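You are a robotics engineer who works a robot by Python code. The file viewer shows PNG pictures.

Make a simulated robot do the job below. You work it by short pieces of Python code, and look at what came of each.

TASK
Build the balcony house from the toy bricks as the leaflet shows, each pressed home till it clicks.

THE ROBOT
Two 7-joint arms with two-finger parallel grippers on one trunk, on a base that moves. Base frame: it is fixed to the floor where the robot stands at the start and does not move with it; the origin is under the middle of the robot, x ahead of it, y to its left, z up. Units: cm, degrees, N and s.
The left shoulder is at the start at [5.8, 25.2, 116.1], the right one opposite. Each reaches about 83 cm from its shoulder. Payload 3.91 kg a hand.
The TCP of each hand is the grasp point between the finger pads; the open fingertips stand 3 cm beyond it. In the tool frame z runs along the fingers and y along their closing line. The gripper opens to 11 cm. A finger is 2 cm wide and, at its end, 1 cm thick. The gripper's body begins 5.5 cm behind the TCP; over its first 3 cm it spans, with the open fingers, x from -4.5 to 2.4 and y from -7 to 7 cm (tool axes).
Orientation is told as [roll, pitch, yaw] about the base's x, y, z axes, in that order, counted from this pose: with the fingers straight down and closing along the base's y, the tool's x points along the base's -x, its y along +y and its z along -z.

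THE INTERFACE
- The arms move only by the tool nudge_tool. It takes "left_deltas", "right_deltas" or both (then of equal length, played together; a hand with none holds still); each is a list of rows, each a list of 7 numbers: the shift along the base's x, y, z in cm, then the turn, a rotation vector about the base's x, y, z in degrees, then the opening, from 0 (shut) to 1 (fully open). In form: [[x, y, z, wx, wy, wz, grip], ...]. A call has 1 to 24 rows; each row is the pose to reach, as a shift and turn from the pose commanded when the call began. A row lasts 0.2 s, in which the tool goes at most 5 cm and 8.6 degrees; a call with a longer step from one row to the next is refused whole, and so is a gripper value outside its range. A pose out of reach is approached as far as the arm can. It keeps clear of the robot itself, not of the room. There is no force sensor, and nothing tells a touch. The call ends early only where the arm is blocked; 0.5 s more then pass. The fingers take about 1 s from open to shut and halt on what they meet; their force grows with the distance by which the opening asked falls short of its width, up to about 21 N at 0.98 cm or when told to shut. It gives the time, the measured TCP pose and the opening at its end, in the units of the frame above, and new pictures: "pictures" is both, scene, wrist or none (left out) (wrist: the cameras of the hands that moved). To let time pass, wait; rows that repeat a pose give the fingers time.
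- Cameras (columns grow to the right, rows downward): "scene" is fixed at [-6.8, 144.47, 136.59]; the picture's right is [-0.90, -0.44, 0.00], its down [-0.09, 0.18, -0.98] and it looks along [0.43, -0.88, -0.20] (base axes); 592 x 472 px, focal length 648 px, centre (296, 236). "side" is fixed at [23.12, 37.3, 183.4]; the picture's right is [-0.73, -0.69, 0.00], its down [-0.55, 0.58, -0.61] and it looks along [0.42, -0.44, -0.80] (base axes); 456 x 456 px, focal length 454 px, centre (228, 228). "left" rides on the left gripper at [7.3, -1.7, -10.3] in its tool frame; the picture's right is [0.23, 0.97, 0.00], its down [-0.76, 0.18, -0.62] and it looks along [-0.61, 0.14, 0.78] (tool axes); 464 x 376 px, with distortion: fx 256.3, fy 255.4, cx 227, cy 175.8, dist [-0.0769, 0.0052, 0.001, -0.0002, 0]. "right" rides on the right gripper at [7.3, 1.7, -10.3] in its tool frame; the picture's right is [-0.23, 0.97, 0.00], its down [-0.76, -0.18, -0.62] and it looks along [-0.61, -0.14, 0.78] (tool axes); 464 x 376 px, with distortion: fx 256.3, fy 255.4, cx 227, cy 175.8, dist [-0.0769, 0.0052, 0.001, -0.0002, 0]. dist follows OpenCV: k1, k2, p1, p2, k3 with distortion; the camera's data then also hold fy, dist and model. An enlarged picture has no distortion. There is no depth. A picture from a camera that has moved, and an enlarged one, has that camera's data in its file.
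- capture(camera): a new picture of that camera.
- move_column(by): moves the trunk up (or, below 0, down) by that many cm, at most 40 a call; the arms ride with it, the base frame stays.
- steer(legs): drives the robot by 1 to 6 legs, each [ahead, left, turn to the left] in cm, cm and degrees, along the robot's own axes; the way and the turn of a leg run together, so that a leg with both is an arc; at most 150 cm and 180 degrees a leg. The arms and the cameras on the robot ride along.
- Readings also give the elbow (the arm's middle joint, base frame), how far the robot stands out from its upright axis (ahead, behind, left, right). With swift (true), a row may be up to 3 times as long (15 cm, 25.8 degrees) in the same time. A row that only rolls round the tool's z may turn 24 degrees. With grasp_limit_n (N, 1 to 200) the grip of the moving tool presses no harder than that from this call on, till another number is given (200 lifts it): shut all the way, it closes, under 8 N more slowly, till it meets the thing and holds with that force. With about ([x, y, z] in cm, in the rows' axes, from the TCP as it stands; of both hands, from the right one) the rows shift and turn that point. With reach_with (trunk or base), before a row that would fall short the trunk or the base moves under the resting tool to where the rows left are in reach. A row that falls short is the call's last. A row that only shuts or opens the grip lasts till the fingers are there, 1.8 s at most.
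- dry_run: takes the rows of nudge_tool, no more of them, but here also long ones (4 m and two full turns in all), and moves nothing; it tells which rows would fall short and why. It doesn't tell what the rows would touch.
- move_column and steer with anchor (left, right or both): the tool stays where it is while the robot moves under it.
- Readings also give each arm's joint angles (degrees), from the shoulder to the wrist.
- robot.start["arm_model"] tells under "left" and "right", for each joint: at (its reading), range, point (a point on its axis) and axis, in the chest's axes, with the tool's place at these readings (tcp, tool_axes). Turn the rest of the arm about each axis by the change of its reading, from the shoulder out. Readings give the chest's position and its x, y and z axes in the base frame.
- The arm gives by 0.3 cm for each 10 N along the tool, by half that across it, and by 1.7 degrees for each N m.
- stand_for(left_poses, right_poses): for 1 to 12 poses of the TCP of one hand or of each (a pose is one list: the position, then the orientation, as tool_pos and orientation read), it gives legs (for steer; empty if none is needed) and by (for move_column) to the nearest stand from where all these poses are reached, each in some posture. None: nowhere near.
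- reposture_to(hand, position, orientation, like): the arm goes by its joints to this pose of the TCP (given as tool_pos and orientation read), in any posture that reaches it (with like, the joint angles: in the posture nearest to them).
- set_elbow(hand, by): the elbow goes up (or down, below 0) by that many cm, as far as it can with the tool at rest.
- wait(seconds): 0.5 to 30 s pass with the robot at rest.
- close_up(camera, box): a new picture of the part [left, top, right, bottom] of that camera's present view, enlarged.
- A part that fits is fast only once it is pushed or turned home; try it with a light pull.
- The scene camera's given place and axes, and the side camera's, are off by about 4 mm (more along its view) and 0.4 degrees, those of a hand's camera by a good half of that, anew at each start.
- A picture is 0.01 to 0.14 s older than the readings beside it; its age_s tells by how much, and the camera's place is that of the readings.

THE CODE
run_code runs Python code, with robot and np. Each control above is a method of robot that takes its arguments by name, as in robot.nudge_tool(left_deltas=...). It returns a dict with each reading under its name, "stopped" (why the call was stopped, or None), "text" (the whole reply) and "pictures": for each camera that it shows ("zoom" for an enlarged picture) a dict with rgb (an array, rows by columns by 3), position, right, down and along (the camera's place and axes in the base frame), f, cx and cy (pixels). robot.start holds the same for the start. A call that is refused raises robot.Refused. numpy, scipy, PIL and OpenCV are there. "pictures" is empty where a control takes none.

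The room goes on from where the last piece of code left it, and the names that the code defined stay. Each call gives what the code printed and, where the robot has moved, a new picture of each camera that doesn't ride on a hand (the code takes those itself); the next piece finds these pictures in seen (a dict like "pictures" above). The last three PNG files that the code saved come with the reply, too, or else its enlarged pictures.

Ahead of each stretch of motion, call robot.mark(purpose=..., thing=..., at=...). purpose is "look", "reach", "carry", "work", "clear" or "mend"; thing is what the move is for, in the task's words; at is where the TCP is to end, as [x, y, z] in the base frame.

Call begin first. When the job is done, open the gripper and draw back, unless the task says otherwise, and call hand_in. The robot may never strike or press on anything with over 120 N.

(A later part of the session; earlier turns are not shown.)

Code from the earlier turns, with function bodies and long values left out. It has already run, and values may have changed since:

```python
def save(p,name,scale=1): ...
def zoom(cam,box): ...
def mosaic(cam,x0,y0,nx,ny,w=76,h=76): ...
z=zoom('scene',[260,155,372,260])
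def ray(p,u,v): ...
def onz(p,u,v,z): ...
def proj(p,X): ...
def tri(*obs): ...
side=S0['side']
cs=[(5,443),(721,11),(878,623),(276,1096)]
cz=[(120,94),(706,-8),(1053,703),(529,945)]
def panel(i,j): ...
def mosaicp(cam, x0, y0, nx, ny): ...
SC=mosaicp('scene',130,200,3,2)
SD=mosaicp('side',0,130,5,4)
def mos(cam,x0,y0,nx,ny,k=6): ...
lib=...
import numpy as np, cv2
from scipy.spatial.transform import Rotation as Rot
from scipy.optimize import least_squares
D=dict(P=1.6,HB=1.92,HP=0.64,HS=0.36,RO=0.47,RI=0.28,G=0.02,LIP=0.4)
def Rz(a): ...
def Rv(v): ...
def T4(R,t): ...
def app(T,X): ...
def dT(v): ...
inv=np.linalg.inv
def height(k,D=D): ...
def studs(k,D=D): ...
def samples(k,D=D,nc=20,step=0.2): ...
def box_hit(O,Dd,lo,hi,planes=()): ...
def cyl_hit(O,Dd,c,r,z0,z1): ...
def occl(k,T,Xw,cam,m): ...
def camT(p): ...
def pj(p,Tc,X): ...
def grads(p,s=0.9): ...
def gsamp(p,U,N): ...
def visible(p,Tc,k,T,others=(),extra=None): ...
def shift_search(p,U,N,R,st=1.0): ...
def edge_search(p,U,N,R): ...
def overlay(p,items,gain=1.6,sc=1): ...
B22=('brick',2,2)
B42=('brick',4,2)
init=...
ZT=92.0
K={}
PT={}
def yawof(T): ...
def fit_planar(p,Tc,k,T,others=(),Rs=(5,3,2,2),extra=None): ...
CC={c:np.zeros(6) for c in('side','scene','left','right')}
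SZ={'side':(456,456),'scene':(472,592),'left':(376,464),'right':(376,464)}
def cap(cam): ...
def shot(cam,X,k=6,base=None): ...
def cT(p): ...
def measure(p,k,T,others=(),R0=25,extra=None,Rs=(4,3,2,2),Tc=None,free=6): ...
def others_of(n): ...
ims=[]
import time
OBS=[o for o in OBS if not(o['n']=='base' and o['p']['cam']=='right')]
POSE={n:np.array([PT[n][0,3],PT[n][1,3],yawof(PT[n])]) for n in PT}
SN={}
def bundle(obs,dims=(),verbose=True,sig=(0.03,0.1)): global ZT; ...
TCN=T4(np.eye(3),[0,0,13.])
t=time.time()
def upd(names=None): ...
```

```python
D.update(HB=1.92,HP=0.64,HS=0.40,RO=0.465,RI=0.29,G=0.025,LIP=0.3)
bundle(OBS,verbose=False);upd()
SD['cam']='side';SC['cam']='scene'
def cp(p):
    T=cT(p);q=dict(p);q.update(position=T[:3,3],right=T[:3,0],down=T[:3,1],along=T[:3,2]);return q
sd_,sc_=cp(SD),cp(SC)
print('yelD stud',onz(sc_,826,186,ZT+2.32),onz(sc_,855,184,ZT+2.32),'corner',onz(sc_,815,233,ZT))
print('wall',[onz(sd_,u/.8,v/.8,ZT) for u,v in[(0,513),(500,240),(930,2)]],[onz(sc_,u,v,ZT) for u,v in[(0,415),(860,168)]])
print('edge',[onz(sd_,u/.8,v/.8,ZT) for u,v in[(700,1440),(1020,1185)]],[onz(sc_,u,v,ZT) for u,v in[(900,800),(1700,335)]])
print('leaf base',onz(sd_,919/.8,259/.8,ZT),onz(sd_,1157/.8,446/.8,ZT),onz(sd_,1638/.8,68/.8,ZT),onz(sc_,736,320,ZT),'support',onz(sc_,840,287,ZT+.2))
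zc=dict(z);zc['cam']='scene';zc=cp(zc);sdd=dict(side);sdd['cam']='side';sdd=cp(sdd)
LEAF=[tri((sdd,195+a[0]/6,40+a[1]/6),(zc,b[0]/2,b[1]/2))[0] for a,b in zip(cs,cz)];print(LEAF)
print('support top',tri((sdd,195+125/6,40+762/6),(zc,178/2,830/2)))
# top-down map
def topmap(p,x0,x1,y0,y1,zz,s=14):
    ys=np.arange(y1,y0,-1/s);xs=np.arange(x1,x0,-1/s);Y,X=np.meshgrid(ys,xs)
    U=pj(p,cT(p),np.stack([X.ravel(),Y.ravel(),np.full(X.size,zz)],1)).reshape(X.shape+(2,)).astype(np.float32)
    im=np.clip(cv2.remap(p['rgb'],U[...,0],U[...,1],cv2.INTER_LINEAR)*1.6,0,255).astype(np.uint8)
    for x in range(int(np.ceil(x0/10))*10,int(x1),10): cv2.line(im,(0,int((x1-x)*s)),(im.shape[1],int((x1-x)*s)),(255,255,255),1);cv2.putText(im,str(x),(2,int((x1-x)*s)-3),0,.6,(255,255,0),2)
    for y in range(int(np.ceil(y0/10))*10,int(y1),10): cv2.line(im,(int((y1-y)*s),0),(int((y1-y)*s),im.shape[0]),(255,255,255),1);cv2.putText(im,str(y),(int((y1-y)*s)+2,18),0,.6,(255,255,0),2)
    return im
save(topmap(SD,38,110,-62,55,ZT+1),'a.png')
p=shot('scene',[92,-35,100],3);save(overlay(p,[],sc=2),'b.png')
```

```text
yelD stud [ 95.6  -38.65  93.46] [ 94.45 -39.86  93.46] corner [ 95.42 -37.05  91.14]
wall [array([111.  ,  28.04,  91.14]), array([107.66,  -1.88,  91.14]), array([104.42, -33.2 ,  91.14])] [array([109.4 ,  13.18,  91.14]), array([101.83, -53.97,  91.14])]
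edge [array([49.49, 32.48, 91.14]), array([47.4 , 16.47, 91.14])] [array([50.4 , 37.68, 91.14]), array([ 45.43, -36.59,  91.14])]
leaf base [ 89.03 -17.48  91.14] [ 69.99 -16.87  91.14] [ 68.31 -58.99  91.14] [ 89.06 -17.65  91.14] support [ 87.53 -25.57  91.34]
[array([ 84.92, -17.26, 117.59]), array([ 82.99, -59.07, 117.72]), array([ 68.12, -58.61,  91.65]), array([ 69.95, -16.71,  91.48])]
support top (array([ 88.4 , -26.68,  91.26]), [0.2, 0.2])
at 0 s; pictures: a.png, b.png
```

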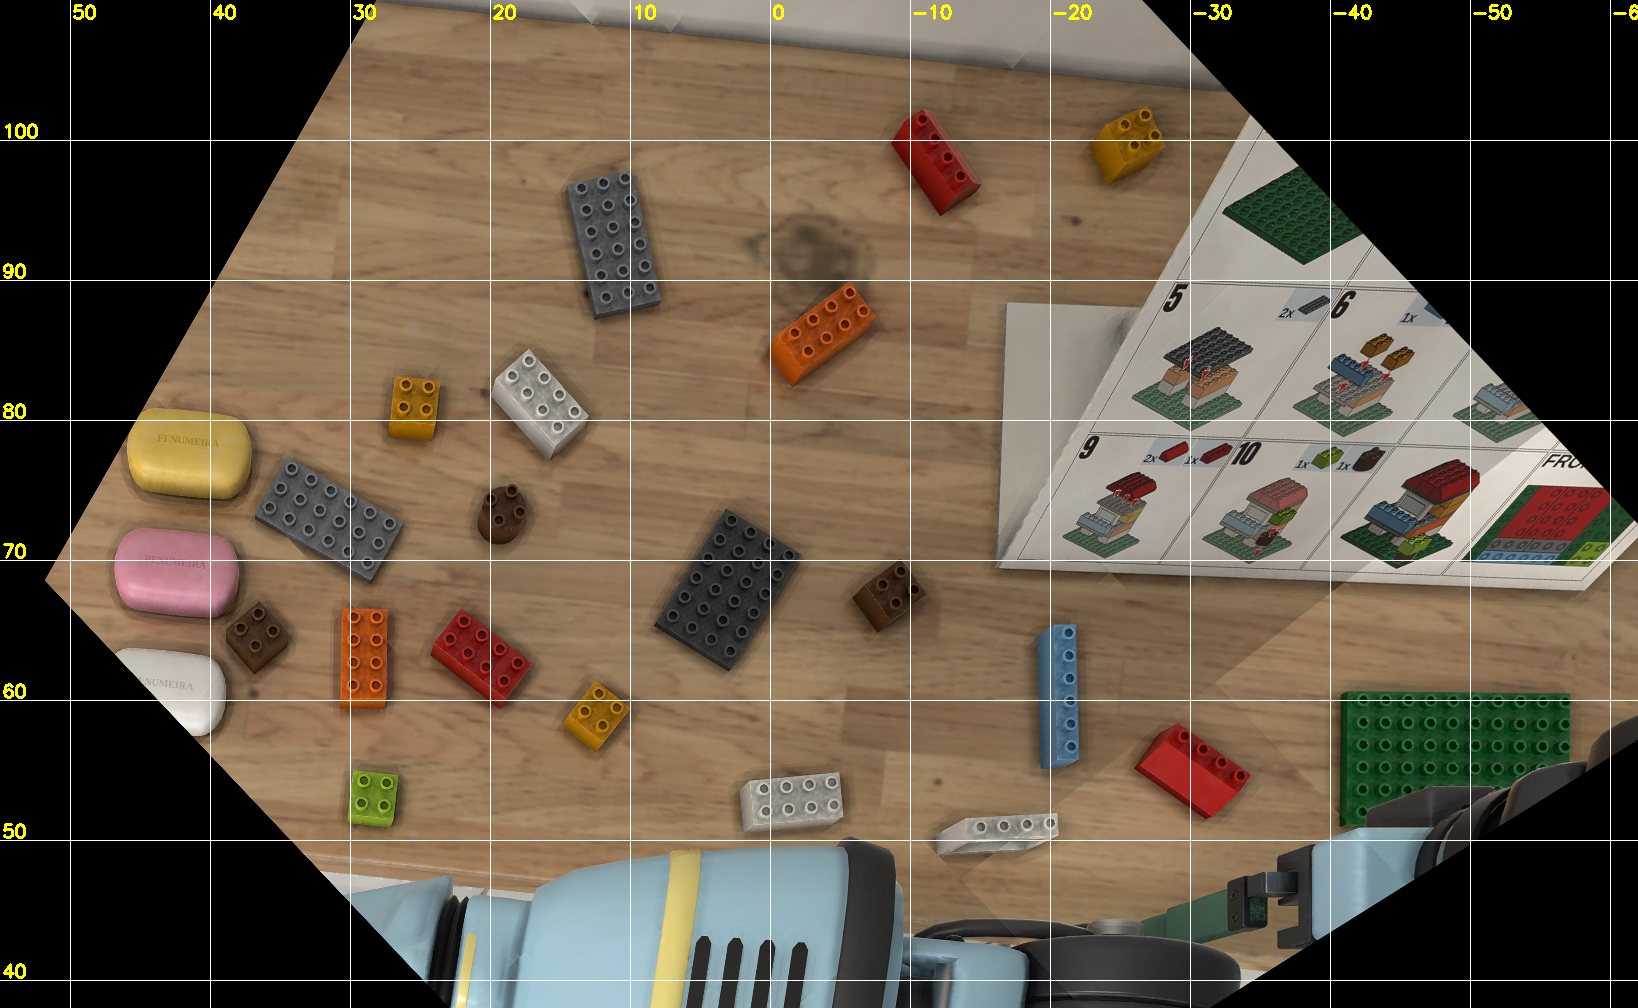

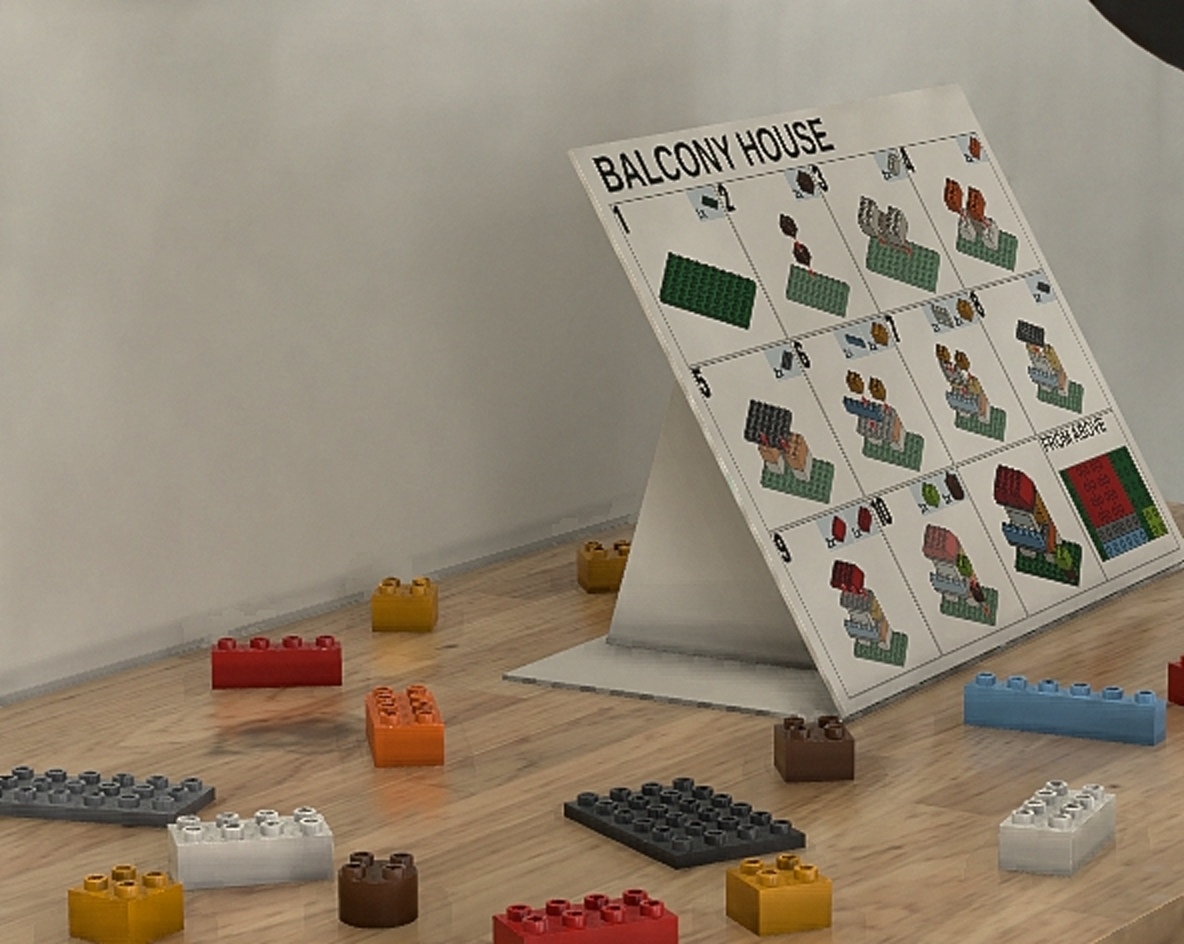

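```python
def sf(**k):
    r=robot.stand_for(**k);print(k,'->',r['text'])
sf(right_poses=[[56,-49.4,94.3,0,0,90]])
sf(right_poses=[[56,-49.4,94.3,0,0,-90]])
sf(left_poses=[[93,11,94.3,0,0,0]])
sf(left_poses=[[93,11,94.3,0,0,-77]])
sf(right_poses=[[95,-39.5,94.8,0,0,0]])
sf(left_poses=[[95,-39.5,94.8,0,0,-60]])
sf(right_poses=[[99.5,-25.5,94.8,0,-25,25]])
sf(right_poses=[[98.7,-12,94.8,0,0,0]])
r=robot.dry_run(left_deltas=[[64.7,1,-28.5,0,0,0,1]]);print(r)
p=cap('scene');save(overlay(p,[],sc=2.5),'a.png')
p=cap('side');save(overlay(p,[],sc=2.5),'b.png')
```

```text
{'right_poses': [[56, -49.4, 94.3, 0, 0, 90]]} -> legs: [[7.5, 0.0, 0.0]]
by: 0.0
{'right_poses': [[56, -49.4, 94.3, 0, 0, -90]]} -> legs: [[7.5, 0.0, 0.0]]
by: 0.0
{'left_poses': [[93, 11, 94.3, 0, 0, 0]]} -> legs: [[22.5, -7.5, 0.0], [0.0, 0.0, -30.0]]
by: -10.0
{'left_poses': [[93, 11, 94.3, 0, 0, -77]]} -> legs: [[22.5, -7.5, 0.0], [0.0, 0.0, -30.0]]
by: -10.0
{'right_poses': [[95, -39.5, 94.8, 0, 0, 0]]} -> legs: [[22.5, -15.0, 0.0], [0.0, 0.0, 60.0]]
by: 0.0
{'left_poses': [[95, -39.5, 94.8, 0, 0, -60]]} -> legs: [[22.5, -30.0, 0.0], [0.0, 0.0, -60.0]]
by: 0.0
{'right_poses': [[99.5, -25.5, 94.8, 0, -25, 25]]} -> legs: [[22.5, -7.5, 0.0], [0.0, 0.0, 30.0]]
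by: -10.0
{'right_poses': [[98.7, -12, 94.8, 0, 0, 0]]} -> legs: [[22.5, 0.0, 0.0], [0.0, 0.0, 60.0]]
by: 0.0
{'stopped': None, 'text': 'left hand would fall short: row 1 (row 1: the arm is stretched; short by 27.5 cm and 0.0 degrees; no clear posture reaches the last pose from here; it does with the base 30.0 cm ahead and 0.0 to the left; with reach_with the robot looks for a place from which the rows are in reach)', 'left hand would fall short': 'row 1 (row 1: the arm is stretched; short by 27.5 cm and 0.0 degrees; no clear posture reaches the last pose from here; it does with the base 30.0 cm ahead and 0.0 to the left; with reach_with the robot looks for a place from which the rows are in reach)', 'pictures': {}}
at 0 s; pictures: scene, side, a.png, b.png
```

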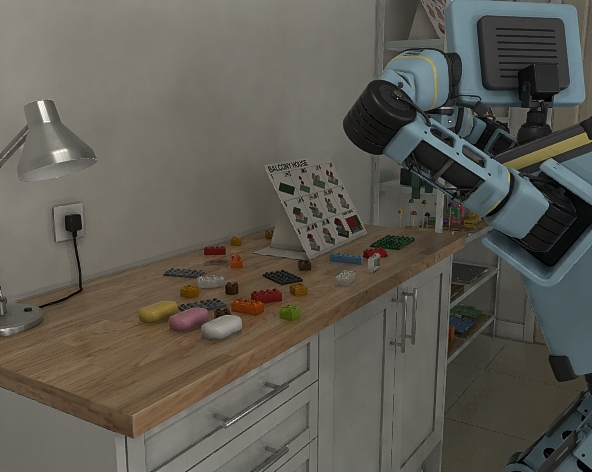

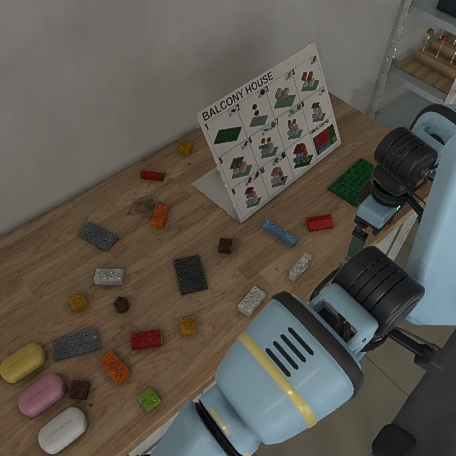

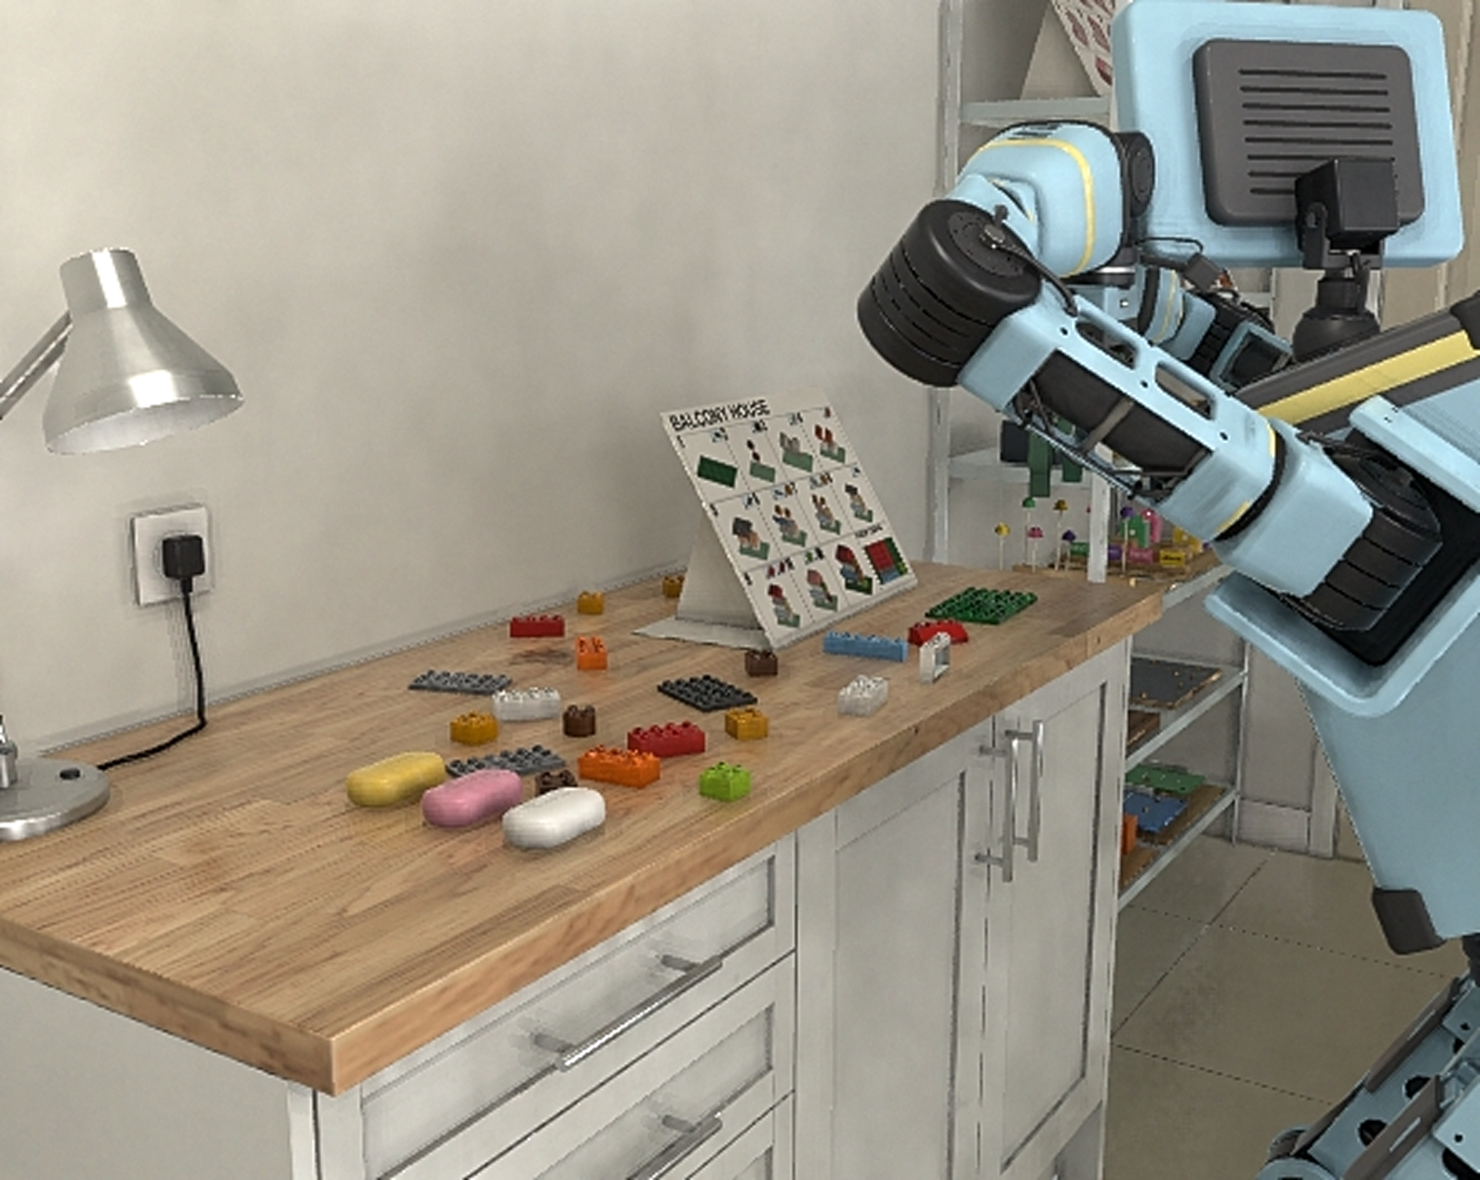

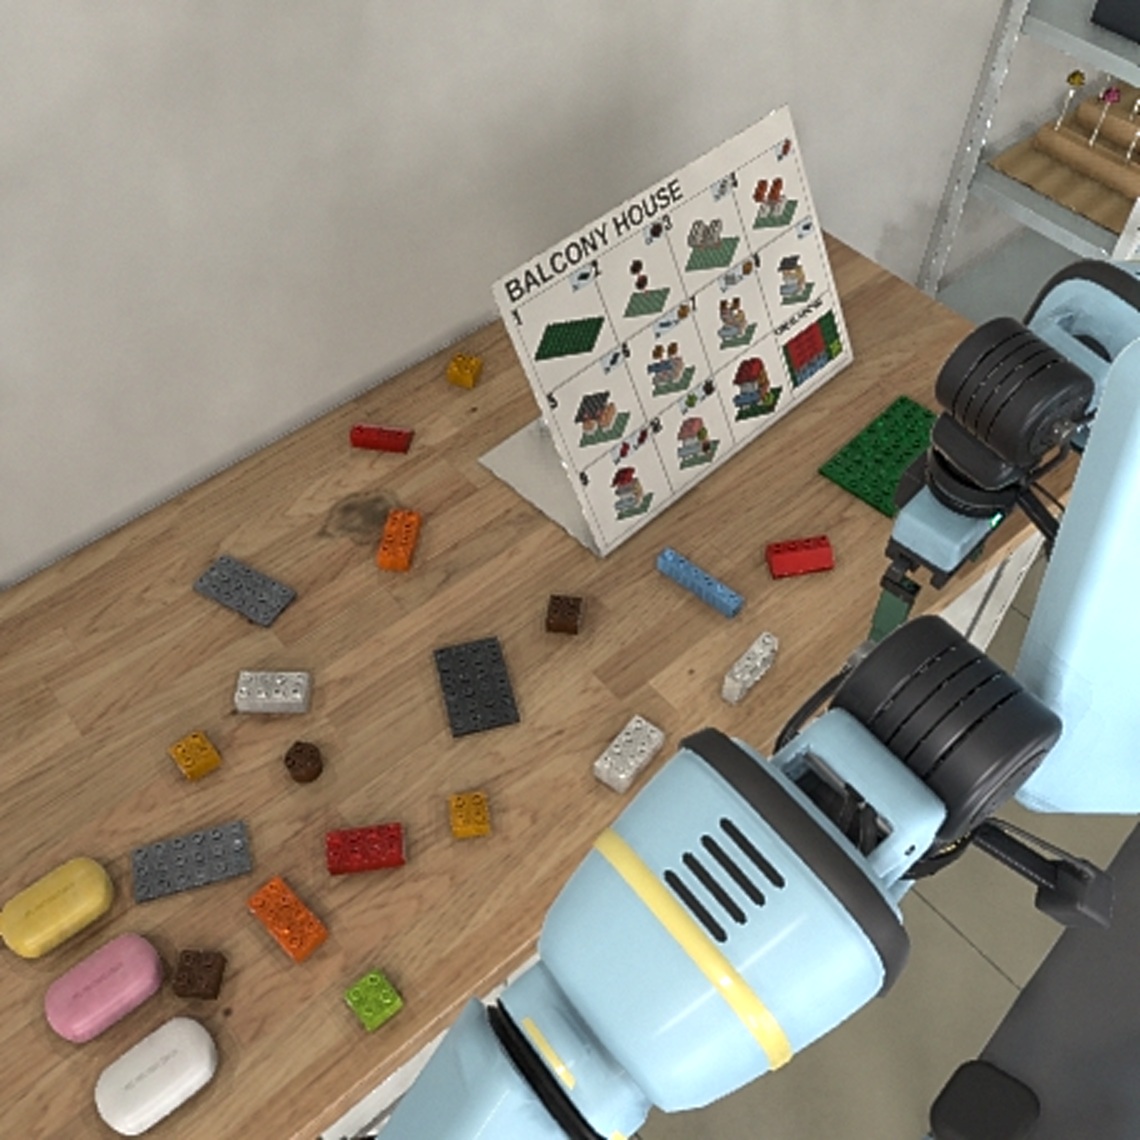

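```python
ps=cap('scene');ps['cam']='scene';ps=cp(ps)
print('counter corners',onz(ps,333/2.5,1040/2.5,ZT),onz(ps,1163/2.5,592/2.5,ZT))
pl=cap('left');pl['cam']='left';pl=cp(pl);pr_=cap('right');pr_['cam']='right';pr_=cp(pr_)
print('edge L',[onz(pl,u/2,v/2,ZT) for u,v in[(0,178),(450,297),(905,437)]],'edge R',[onz(pr_,u/2,v/2,ZT) for u,v in[(0,262),(460,195),(920,143)]])
for p in(pl,pr_): print([onz(p,u,0,25)[:2] for u in(0,116,232,300,348,400,464)])
print('knee',[onz(ps,1270/2.5,1150/2.5,zz) for zz in(50,55,60)], 'belly',[onz(ps,1375/2.5,900/2.5,zz) for zz in(70,75,80)],'shoulder cover',[onz(ps,1207/2.5,600/2.5,zz) for zz in(102,106,110)],[onz(ps,1365/2.5,715/2.5,zz) for zz in(95,100,104)])
print('handles',tri((ps,1037/2.5,725/2.5),(pr_,356/2,118/2)),tri((ps,1037/2.5,725/2.5),(pr_,327/2,172/2)))
def st(): return robot.start
R0=np.diag([-1.,1,-1])
def ori(o): return Rot.from_euler('xyz',o,degrees=True).as_matrix()@R0
def unori(R): return Rot.from_matrix(R@R0.T).as_euler('xyz',degrees=True)
cur=np.array(robot.start['left_tool_pos'])
for zz in(130,116,105,95,85):
    for x in (86,90,94,98,102,106,110):
        r=robot.dry_run(left_deltas=[[x-cur[0],25.2-cur[1],zz-cur[2],0,-90,0,1]])
        print(zz,x,r['text'][:230].replace('left hand would fall short: row 1 (row 1: ',''))
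```

```text
counter corners [53.66 77.34 91.14] [ 37.7  -70.42  91.14]
edge L [array([ 43.64, -27.42,  91.14]), array([46.97, 13.87, 91.14]), array([53.64, 76.41, 91.14])] edge R [array([ 40.4 , -55.54,  91.14]), array([ 44.23, -19.59,  91.14]), array([47.07, 12.09, 91.14])]
[array([ 41.8 , -74.43]), array([ 34.48, -29.92]), array([25.63, 11.05]), array([19.6 , 34.74]), array([14.86, 51.72]), array([ 9.13, 70.64]), array([ 0.94, 95.25])]
[array([ 14.54, -93.01]), array([ 26.85, -53.49]), array([ 36.49, -16.06]), array([41.33,  6.05]), array([44.45, 22.1 ]), array([47.58, 40.22]), array([51.04, 64.15])]
knee [array([11.15, -7.17, 50.  ]), array([10.13,  1.57, 55.  ]), array([ 9.1, 10.3, 60. ])] belly [array([  5.01, -26.53,  70.  ]), array([  4.14, -13.74,  75.  ]), array([ 3.27, -0.95, 80.  ])] shoulder cover [array([ 22.43, -17.61, 102.  ]), array([ 19.1 ,   0.98, 106.  ]), array([ 15.77,  19.56, 110.  ])] [array([ 5.95, -7.33, 95.  ]), array([  4.45,  10.8 , 100.  ]), array([  3.24,  25.3 , 104.  ])]
handles (array([ 40.36, -26.17,  83.94]), [1.25, 1.25]) (array([ 42.88, -30.51,  82.67]), [0.01, 0.01])
130 86 every row is in reach
130 90 the arm is stretched; short by 2.9 cm and 4.0 degrees; no clear posture reaches the last pose from here; it does with the base 10.0 cm ahead and 0.0 to the left; with reach_with the robot 
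130 94 the arm is stretched; short by 7.7 cm and 10.0 degrees; no clear posture reaches the last pose from here; it does with the base 20.0 cm ahead and 0.0 to the left; with reach_with the robot
130 98 the arm is stretched; short by 12.6 cm and 16.0 degrees; no clear posture reaches the last pose from here; it does with the base 20.0 cm ahead and 0.0 to the left; with reach_with the robo
130 102 the arm is stretched; short by 17.7 cm and 21.0 degrees; no clear posture reaches the last pose from here; it does with the base 20.0 cm ahead and 0.0 to the left; with reach_with the robo
130 106 the arm is stretched; short by 22.7 cm and 25.0 degrees; no clear posture reaches the last pose from here; it does with the base 30.0 cm ahead and 0.0 to the left; with reach_with the robo
130 110 the arm is stretched; short by 27.8 cm and 29.0 degrees; no clear posture reaches the last pose from here; it does with the base 30.0 cm ahead and 0.0 to the left; with reach_with the robo
116 86 every row is in reach
116 90 the arm is stretched; short by 1.0 cm and 1.0 degrees; the last pose is in reach with the trunk moved by -5.0 cm; with reach_with the robot looks for a place from which the rows are in rea
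116 94 the arm is stretched; short by 5.3 cm and 7.0 degrees; no clear posture reaches the last pose from here; it does with the base 10.0 cm ahead and 0.0 to the left; with reach_with the robot 
116 98 the arm is stretched; short by 10.0 cm and 13.0 degrees; no clear posture reaches the last pose from here; it does with the base 20.0 cm ahead and 0.0 to the left; with reach_with the robo
116 102 the arm is stretched; short by 14.6 cm and 18.0 degrees; no clear posture reaches the last pose from here; it does with the base 20.0 cm ahead and 0.0 to the left; with reach_with the robo
116 106 the arm is stretched; short by 19.5 cm and 22.0 degrees; no clear posture reaches the last pose from here; it does with the base 30.0 cm ahead and 0.0 to the left; with reach_with the robo
116 110 the arm is stretched; short by 24.4 cm and 26.0 degrees; no clear posture reaches the last pose from here; it does with the base 30.0 cm ahead and 0.0 to the left; with reach_with the robo
105 86 every row is in reach
105 90 the arm is stretched; short by 2.1 cm and 3.0 degrees; the last pose is in reach with the trunk moved by -5.0 cm; with reach_with the robot looks for a place from which the rows are in rea
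105 94 the arm is stretched; short by 5.9 cm and 7.0 degrees; no clear posture reaches the last pose from here; it does with the base 10.0 cm ahead and 0.0 to the left and the trunk moved by -15.
105 98 the arm is stretched; short by 10.1 cm and 12.0 degrees; no clear posture reaches the last pose from here; it does with the base 10.0 cm ahead and 0.0 to the left and the trunk moved by -3
105 102 the arm is stretched; short by 14.7 cm and 17.0 degrees; no clear posture reaches the last pose from here; it does with the base 20.0 cm ahead and 0.0 to the left; with reach_with the robo
105 106 the arm is stretched; short by 19.3 cm and 21.0 degrees; no clear posture reaches the last pose from here; it does with the base 20.0 cm ahead and 0.0 to the left and the trunk moved by -1
105 110 the arm is stretched; short by 23.9 cm and 25.0 degrees; no clear posture reaches the last pose from here; it does with the base 30.0 cm ahead and 0.0 to the left; with reach_with the robo
95 86 the arm is stretched; short by 0.6 cm and 1.0 degrees; the last pose is in reach with the trunk moved by -15.0 cm; with reach_with the robot looks for a place from which the rows are in re
95 90 the arm is stretched; short by 4.4 cm and 6.0 degrees; the last pose is in reach with the trunk moved by -10.0 cm; with reach_with the robot looks for a place from which the rows are in re
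95 94 the arm is stretched; short by 8.0 cm and 10.0 degrees; the last pose is in reach with the trunk moved by -25.0 cm; with reach_with the robot looks for a place from which the rows are in r
95 98 the arm is stretched; short by 11.9 cm and 14.0 degrees; no clear posture reaches the last pose from here; it does with the base 10.0 cm ahead and 0.0 to the left and the trunk moved by -3
95 102 the arm is stretched; short by 16.1 cm and 18.0 degrees; no clear posture reaches the last pose from here; it does with the base 20.0 cm ahead and 0.0 to the left and the trunk moved by -1
95 106 the arm is stretched; short by 20.4 cm and 22.0 degrees; no clear posture reaches the last pose from here; it does with the base 20.0 cm ahead and 0.0 to the left and the trunk moved by -1
95 110 the arm is stretched; short by 24.8 cm and 25.0 degrees; no clear posture reaches the last pose from here; it does with the base 20.0 cm ahead and 0.0 to the left and the trunk moved by -3
85 86 the arm is stretched; short by 4.0 cm and 5.0 degrees; the last pose is in reach with the trunk moved by -20.0 cm; with reach_with the robot looks for a place from which the rows are in re
85 90 the arm is stretched; short by 7.3 cm and 9.0 degrees; the last pose is in reach with the trunk moved by -30.0 cm; with reach_with the robot looks for a place from which the rows are in re
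85 94 the arm is stretched; short by 10.9 cm and 12.0 degrees; the last pose is in reach with the trunk moved by -25.0 cm; with reach_with the robot looks for a place from which the rows are in 
85 98 the arm is stretched; short by 14.7 cm and 17.0 degrees; the last pose is in reach with the trunk moved by -40.0 cm; with reach_with the robot looks for a place from which the rows are in 
85 102 the arm is stretched; short by 18.6 cm and 20.0 degrees; no clear posture reaches the last pose from here; it does with the base 20.0 cm ahead and 0.0 to the left and the trunk moved by -1
85 106 the arm is stretched; short by 22.8 cm and 23.0 degrees; no clear posture reaches the last pose from here; it does with the base 20.0 cm ahead and 0.0 to the left and the trunk moved by -3
85 110 the arm is stretched; short by 27.1 cm and 27.0 degrees; no clear posture reaches the last pose from here; it does with the base 20.0 cm ahead and 0.0 to the left and the trunk moved by -3
at 0 s; pictures: scene, side
```

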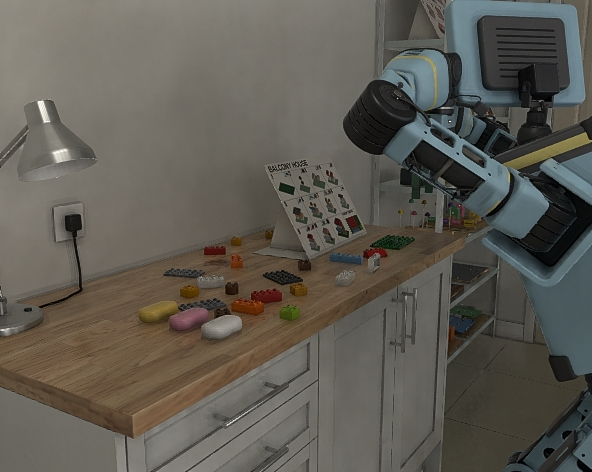

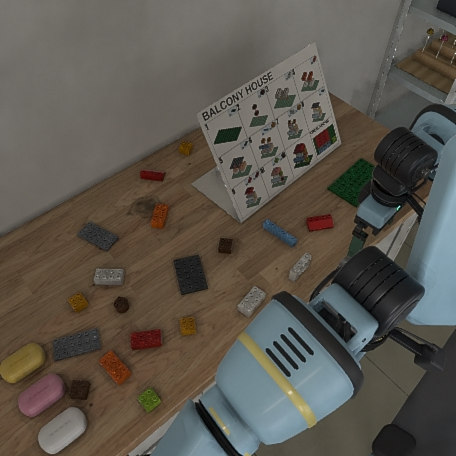

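```python
p1=shot('side',[65,39,ZT+1],6);p2=shot('scene',[65,39,ZT+1],5)
save(np.hstack([overlay(p1,[],sc=2),overlay(p2,[],sc=2)[:912]]),'a.png')
ims=[]
for zz in (1.5,):
    im=topmap(p1,57,76,28,48,ZT+zz,s=45)
    ims.append(im)
save(np.hstack(ims),'b.png')
```

```text
at 0 s; pictures: b.png
```

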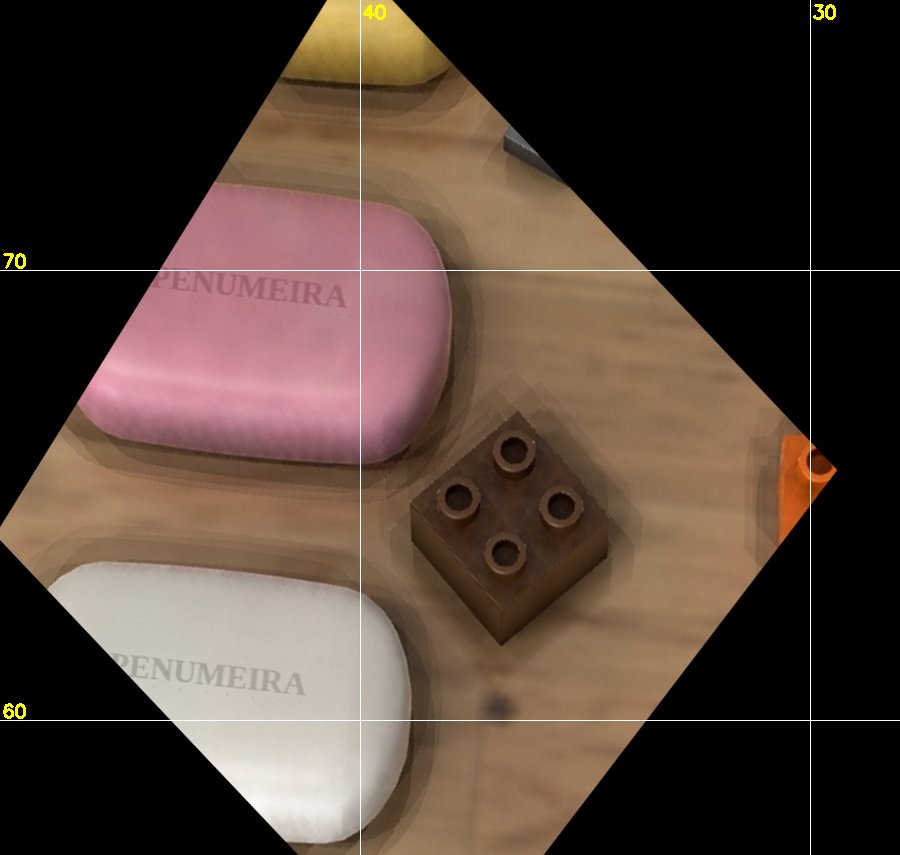

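```python
from scipy.spatial.transform import Slerp
ST=dict(robot.start)
def meas(h,s=None):
    s=s or ST;return T4(ori(s[h+'_orientation']),s[h+'_tool_pos'])
CMD={h:meas(h) for h in('left','right')};GRIP={'left':1.,'right':1.}
LOG=[]
def keep(r):
    ST.update({k:v for k,v in r.items() if k not in('pictures',)});LOG.append({k:v for k,v in r.items() if k!='pictures'})
    if r.get('stopped'): print('STOPPED:',r['stopped'],r['text'])
def pose(p,yaw=0,lean=0):
    # lean>0: the fingers point away from the camera's side
    return T4(Rz(yaw)@Rot.from_euler('y',-lean,degrees=True).as_matrix()@R0,p)
def ang(Ra,Rb): return np.degrees(Rot.from_matrix(Ra@Rb.T).magnitude())
def plan(T0,g0,wps,blend=5.,vmax=4.7,wmax=8.2,acc=.4,vend=None):
    # wps: list of (T,grip or None); returns list of (T,grip)
    Ts=[T0]+[w[0] for w in wps];gs=[g0]
    for w in wps: gs.append(gs[-1] if w[1] is None else w[1])
    P=np.array([T[:3,3] for T in Ts]);n=len(Ts)-1;sl=Slerp(np.arange(n+1),Rot.from_matrix([T[:3,:3] for T in Ts]))
    Ls=np.maximum(np.linalg.norm(np.diff(P,axis=0),axis=1),1e-6)
    def lin(t):
        return np.array([np.interp(t,np.arange(n+1),P[:,i]) for i in range(3)]),sl(np.clip(t,0,n)),np.interp(t,np.arange(n+1),gs)
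    pts=[];t0=0
    for i in range(1,n+1):
        a=min(blend/Ls[i-1],.5 if i>1 else .7) if i<n else 0
        pts+=[lin(t) for t in np.linspace(t0,i-a,60)]
        if i<n:
            b=min(blend/Ls[i],.5 if i<n-1 else .7);A,B,Cc=lin(i-a),lin(i),lin(i+b)
            ra=(A[1]*B[1].inv()).as_rotvec();rc=(Cc[1]*B[1].inv()).as_rotvec()
            for s in np.linspace(0,1,40)[1:-1]:
                w=((1-s)**2,2*s*(1-s),s*s);pts.append((w[0]*A[0]+w[1]*B[0]+w[2]*Cc[0],Rot.from_rotvec(w[0]*ra+w[2]*rc)*B[1],w[0]*A[2]+w[1]*B[2]+w[2]*Cc[2]))
            t0=i+b
    Pp=np.array([p[0] for p in pts]);Rr=Rot.concatenate([p[1] for p in pts]);G=np.array([p[2] for p in pts])
    ds=np.maximum(np.linalg.norm(np.diff(Pp,axis=0),axis=1)/vmax,np.degrees((Rr[1:]*Rr[:-1].inv()).magnitude())/wmax)+1e-9
    s=np.r_[0,np.cumsum(ds)];S=s[-1]
    sm=(s[1:]+s[:-1])/2
    v=np.minimum(1,np.minimum(np.sqrt(2*acc*sm),np.sqrt(2*(vend or acc)*(S-sm))))+1e-6
    t=np.r_[0,np.cumsum(ds/v)];N=max(1,int(np.ceil(t[-1])));out=[]
    sl2=Slerp(s,Rr)
    for k in range(1,N+1):
        sk=min(S,np.interp(t[-1]*k/N,t,s))
        out.append((T4(sl2(sk).as_matrix(),[np.interp(sk,s,Pp[:,i]) for i in range(3)]),float(np.clip(np.interp(sk,s,G),0,1))))
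    return out
def torows(T0,seq): return [[float(x) for x in np.r_[T[:3,3]-T0[:3,3],Rot.from_matrix(T[:3,:3]@T0[:3,:3].T).as_rotvec(degrees=True),g]] for T,g in seq]
def show(h):
    T=meas(h);print(h,'t',ST['time'],'pos',T[:3,3],'ori',ST[h+'_orientation'],'err',T[:3,3]-CMD[h][:3,3],Rot.from_matrix(T[:3,:3]@CMD[h][:3,:3].T).as_rotvec(degrees=True),'gap',ST[h+'_finger_gap'],'\n   q',ST[h+'_joint angles'],'elbow',ST[h+'_elbow'],'chest',ST['chest position'])
def play(seqs,check=True,**kw):
    n=max(len(s) for s in seqs.values());seqs={h:s+[s[-1]]*(n-len(s)) for h,s in seqs.items()}
    if check:
        for h,s in seqs.items():
            sub=s if n<=24 else [s[int(round(i))] for i in np.linspace(0,n-1,24)]
            d=robot.dry_run(**{h+'_deltas':torows(CMD[h],sub)})
            if 'every row is in reach' not in d['text']: raise RuntimeError(d['text'])
    nc=int(np.ceil(n/24));cuts=np.linspace(0,n,nc+1).round().astype(int)
    for a,b in zip(cuts[:-1],cuts[1:]):
        r=robot.nudge_tool(**{h+'_deltas':torows(CMD[h],s[a:b]) for h,s in seqs.items()},**kw);keep(r)
        for h,s in seqs.items(): CMD[h],GRIP[h]=s[b-1]
        if r.get('stopped'):
            for h in seqs: show(h)
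            raise RuntimeError('stopped')
    for h in seqs: show(h)
    return r
def go(h,wps,**kw):
    pk={k:kw.pop(k) for k in list(kw) if k in('blend','vmax','wmax','acc','vend')}
    return play({h:plan(CMD[h],GRIP[h],wps,**pk)},**kw)
def mark(purpose,thing,T): robot.mark(purpose=purpose,thing=thing,at=[float(x) for x in (T[:3,3] if np.ndim(T)==2 else T)])
Tg=pose([64.43,36.62,ZT+3.7],-139.9)
print(robot.dry_run(left_deltas=torows(CMD['left'],[(pose([44,21,117],-80),.7),(pose([64.43,36.62,ZT+9],-139.9),.4),(Tg,.4)]))['text'])
mark('reach','brown 2x2 brick',Tg)
r=go('left',[(pose([44,21,117],-80),.7)])
print(r['text'])
p=cap('left');p['cam']='left';save(overlay(p,[],sc=2.5),'a.png')
```

```text
every row is in reach
left t 3.0 pos [ 43.91  20.89 116.88] ori [-0.1, 0.0, -80.3] err [-0.09 -0.11 -0.12] [-0.02  0.1  -0.3 ] gap 7.72 
   q [138.2, 44.8, -86.3, 106.3, 113.0, -104.6, -15.2] elbow [29.28, 46.38, 127.25] chest [3.91, 0.0, 117.27]
time: 3.0
left_tool_pos: [43.91, 20.89, 116.88]
left_orientation: [-0.1, 0.0, -80.3]
left_finger_gap: 7.72
left_joint angles: [138.2, 44.8, -86.3, 106.3, 113.0, -104.6, -15.2]
left_elbow: [29.28, 46.38, 127.25]
right_tool_pos: [38.78, -19.02, 114.64]
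right_orientation: [0.0, 0.1, 0.0]
right_finger_gap: 11.01
right_joint angles: [135.5, 46.4, -83.0, 118.8, -65.7, 102.0, -104.1]
right_elbow: [28.71, -47.37, 125.69]
left joints allow a turn about the tool's z of: [160.0, -200.0]
trunk travel left (down, up): [-42.3, 9.2]
robot x, y, heading: [-0.24, 0.1, 0.1]
stands out: [49.9, 28.0, 53.2, 53.9]
chest position: [3.91, 0.0, 117.27]
chest axes: [[0.9136, 0.0, -0.4066], [0.0, 1.0, 0.0], [0.4066, 0.0, 0.9136]]
at 3 s; pictures: scene, side, a.png
```

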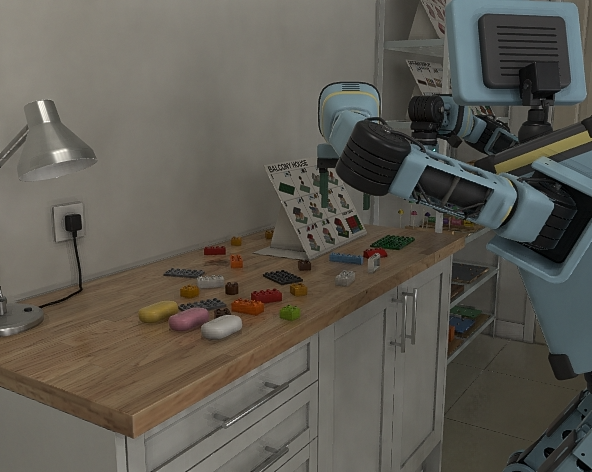

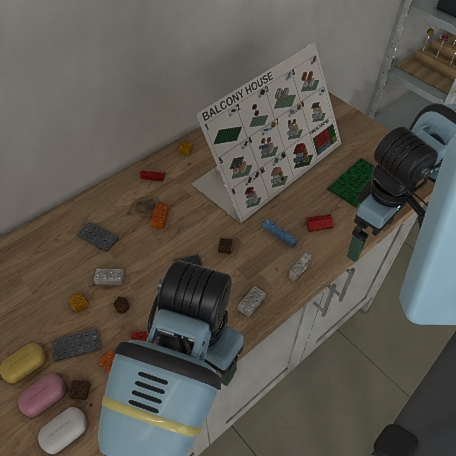

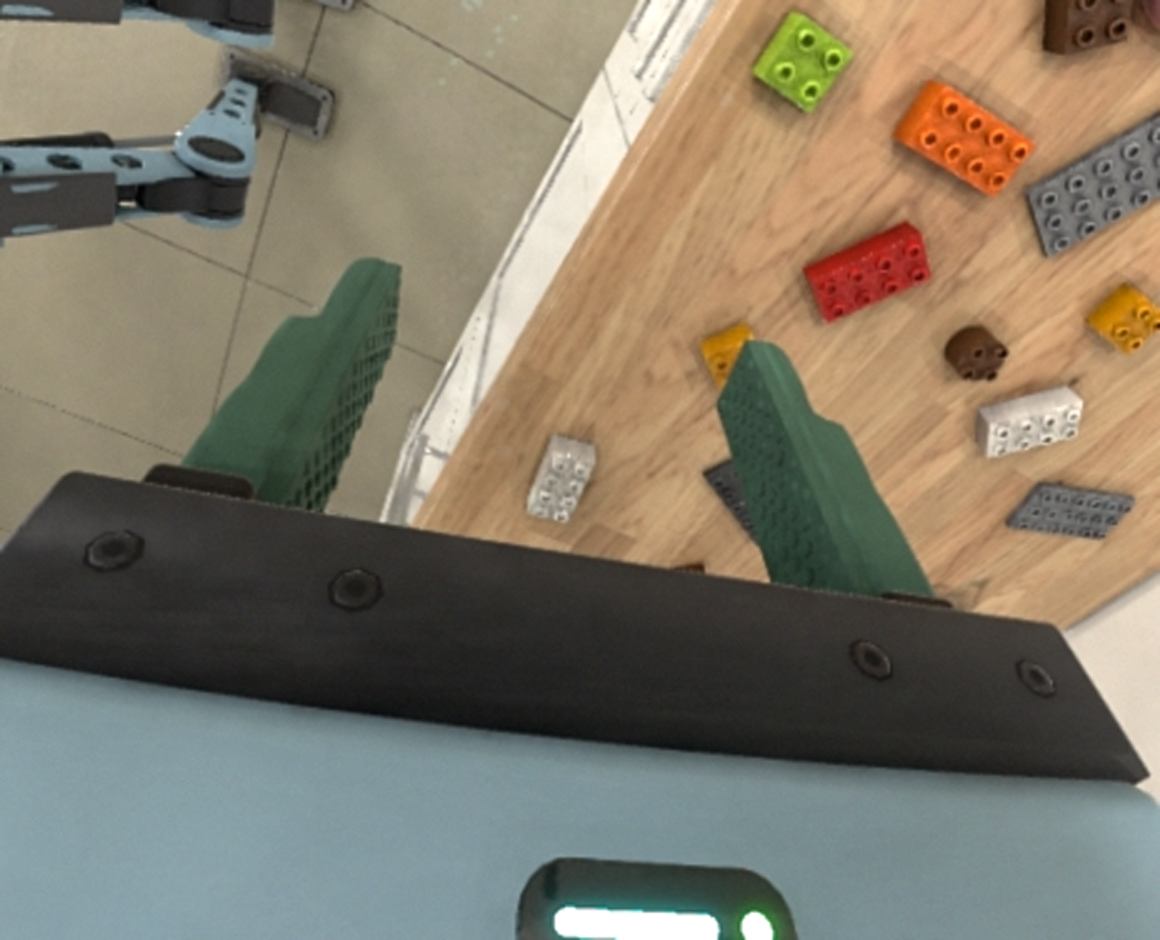

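```python
pl=cp(p)
print('foot',[onz(pl,u/2.5,v/2.5,2) for u,v in[(335,92),(322,140),(230,55),(355,5)]])
for zz in(40,48,55): print('knee',zz,[onz(pl,u/2.5,v/2.5,zz) for u,v in[(255,150),(243,222),(272,40)]])
ps=cap('scene');ps['cam']='scene';ps=cp(ps)
print(tri((pl,272/2.5,20/2.5),(ps,509,461)))
print('cab bottom',[onz(pl,u/2.5,v/2.5,10) for u,v in[(637,0),(520,225),(415,425)]])
# finger / body mask for the hand cameras (tool frame boxes)
def hand_occ(h,Th=None,gap=None,m=.25):
    Th=meas(h) if Th is None else Th;gap=ST[h+'_finger_gap'] if gap is None else gap;Ti=inv(Th)
    def f(Xw,cam,U):
        O=app(Ti,Xw);Dd=app(Ti,cam)-O;b=box_hit(O,Dd,(-4.5,-7.5,-8.5),(2.4+m,7.5,-5.5+m))
        for s in(-1,1):
            for z0,z1,w,t in((.5,3+m,1.0,1.1),(-6,.5,1.3,1.9)):
                ys=sorted([s*(gap/2-m*.4),s*(gap/2+t+m)]);b|=box_hit(O,Dd,(-w-m,ys[0],z0),(w+m,ys[1],z1))
        return b
    return f
NS=[0]
def observe(h,names,R0=14,k=6,add=True):
    NS[0]+=1;base=cap(h);ims=[];ex=hand_occ(h);out=[]
    for n in names:
        X=PT[n][:3,3]+[0,0,1];dist=np.linalg.norm(X-base['position'])
        size=np.hypot(K[n][1],K[n][2])*1.6+2.5;kk=float(np.clip(376/(256*size/dist),1.5,k))
        q=shot(h,X,kk,base);m=measure(q,K[n],PT[n],others_of(n),R0=R0,extra=ex)
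        if m is None: print(n,'not seen');continue
        m['n']=n;m['stop']=h+str(NS[0]);print(n,'k',round(kk,1),'inl',round(m['inl'],2),len(m['idx']),m['T'][:3,3]-PT[n][:3,3],round(yawof(m['T'])-yawof(PT[n]),2))
        ims.append(overlay(q,[(m['U'],(0,255,255))])[:376]);out.append(m)
        if add and m['inl']>.55: OBS.append(m)
    return out,ims
def grid(ims,nc=3,name='a.png'):
    ims=[cv2.resize(i,(ims[0].shape[1],ims[0].shape[0])) for i in ims]
    nc=min(nc,len(ims))
    while len(ims)%nc: ims.append(np.zeros_like(ims[0]))
    save(np.vstack([np.hstack(ims[i:i+nc]) for i in range(0,len(ims),nc)]),name)
o,ims=observe('left',['lime','orangeB','red','round','whiteA','whiteB','greyA','greyB','yelB'])
grid(ims);bundle(OBS);upd()
```

```text
foot [array([10.55, -6.66,  2.  ]), array([ 10.  , -15.83,   2.  ]), array([-8.26, -7.34,  2.  ]), array([10.75,  8.16,  2.  ])]
knee 40 [array([11.28, -7.11, 40.  ]), array([ 10.99, -17.73,  40.  ]), array([11.33,  6.85, 40.  ])]
knee 48 [array([14. , -3.9, 48. ]), array([ 13.74, -13.55,  48.  ]), array([14.05,  8.77, 48.  ])]
knee 55 [array([16.38, -1.1 , 55.  ]), array([16.14, -9.9 , 55.  ]), array([16.42, 10.45, 55.  ])]
(array([12.76, 11.18, 57.93]), [4.36, 4.36])
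cab bottom [array([53.09, 26.9 , 10.  ]), array([ 49.31, -14.19,  10.  ]), array([ 43.5 , -67.55,  10.  ])]
lime k 6.0 inl 0.89 280 [0.14 0.02 0.12] 0.11
orangeB k 6.0 inl 0.96 487 [0.08 0.04 0.19] 0.17
red k 6.0 inl 0.89 488 [0.21 0.04 0.06] 0.25
round k 6.0 inl 0.9 217 [ 0.35  0.04 -0.05] 0.03
whiteA k 6.0 inl 0.88 272 [ 0.26 -0.03  0.04] 0.02
whiteB k 6.0 inl 0.9 472 [0.23 0.08 0.11] 0.18
greyA k 6.0 inl 0.97 916 [0.17 0.14 0.2 ] 0.14
greyB k 5.3 inl 0.98 687 [0.08 0.07 0.2 ] 0.14
yelB k 6.0 inl 0.91 261 [ 0.38  0.08 -0.05] 0.43
side [-0.117, -0.374, 0.083, -0.243, -0.034, -0.012] [0.09 0.12 0.15 0.03 0.07 0.09]
scene [-0.224, -0.286, -0.077, -0.492, -0.346, -0.214] [0.27 0.17 0.08 0.01 0.1  0.02]
left [-0.187, 0.009, 0.19, 0.15, 0.105, -0.082] [0.06 0.11 0.14 0.07 0.09 0.1 ]
right [0.089, -0.193, -0.039, 0.136, 0.25, 0.195] [0.07 0.12 0.15 0.11 0.12 0.12]
ZT 91.1197331390944 [0.18] {}
med [0.22 0.24 0.27 0.19 0.2  0.2  0.24 0.16 0.17 0.17 0.24 0.28 0.31 0.17 0.14 0.24 0.26 0.26 0.2  0.27 0.5  0.37 0.36 0.37 0.36 0.34 0.44 0.32 0.29 0.43 0.45
 0.43 0.42 0.38 0.47 0.4  0.47 0.42 0.21 0.29 0.24 0.32 0.29 0.36 0.24 0.35 0.31 0.33 0.35 0.3  0.2  0.23 0.28 0.21 0.28]
at 3 s; pictures: a.png
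```

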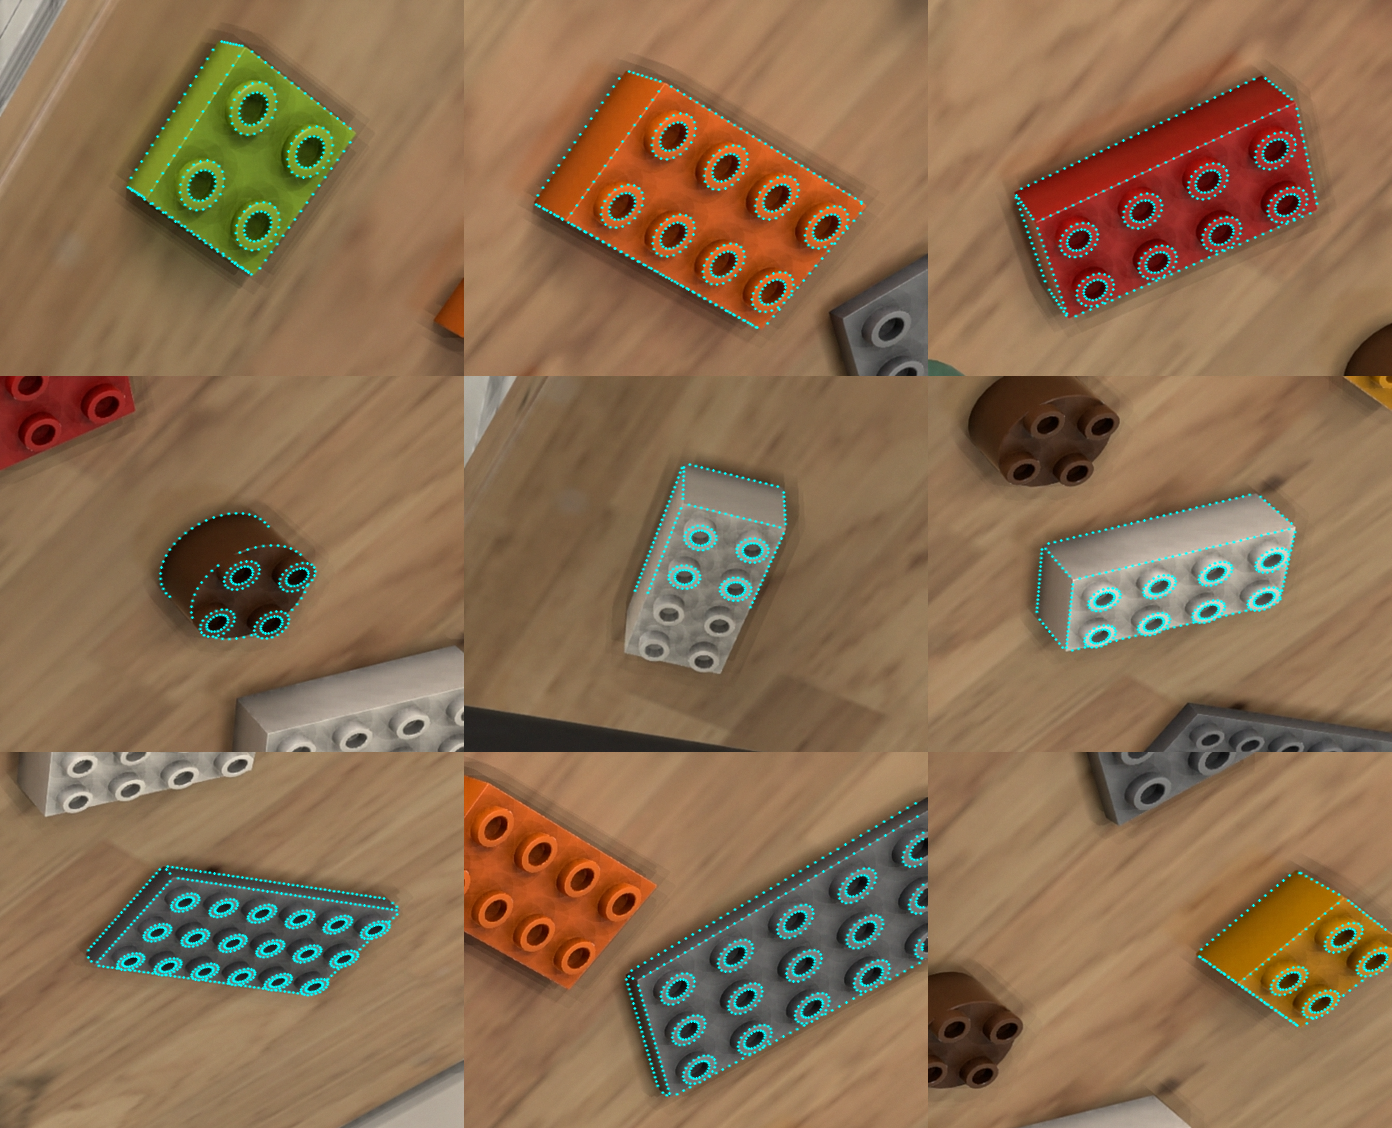

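```python
def tipshots(h):
    T=meas(h);g=ST[h+'_finger_gap'];base=cap(h)
    return [dict(shot(h,app(T,[0,s*(g/2+.3),2.4]),6,base),Th=T,gap=g) for s in(-1,1)]
TIP1=tipshots('left')
c=POSE['brownB'];print(c)
go('left',[(pose([c[0]-1.5,c[1]-1.2,ZT+11.5],c[2]+3),.39),(pose([c[0],c[1],ZT+7.5],c[2]),.37)])
o,ims=observe('left',['brownB','orangeB','lime'],R0=30)
TIP2=tipshots('left')
p=cap('left');save(overlay(p,[],gain=1.3,sc=2.2),'b.png')
grid(ims+[overlay(t,[])[:376] for t in TIP1+TIP2],4)
```

```text
[  64.55   36.61 -139.84]
left t 5.5 pos [64.44 36.64 98.59] ori [-0.3, -0.2, -139.9] err [-0.11  0.03 -0.03] [ 0.1   0.35 -0.06] gap 4.06 
   q [117.8, 36.7, -94.0, 53.6, 93.4, -90.3, -123.2] elbow [34.45, 42.79, 117.42] chest [3.93, 0.04, 116.74]
brownB k 3.9 inl 0.26 280 [-0.46 -0.17  0.48] 0.87
orangeB k 3.4 inl 1.0 75 [0.37 0.12 0.17] 0.67
lime not seen
at 6 s; pictures: scene, side, b.png, a.png
```

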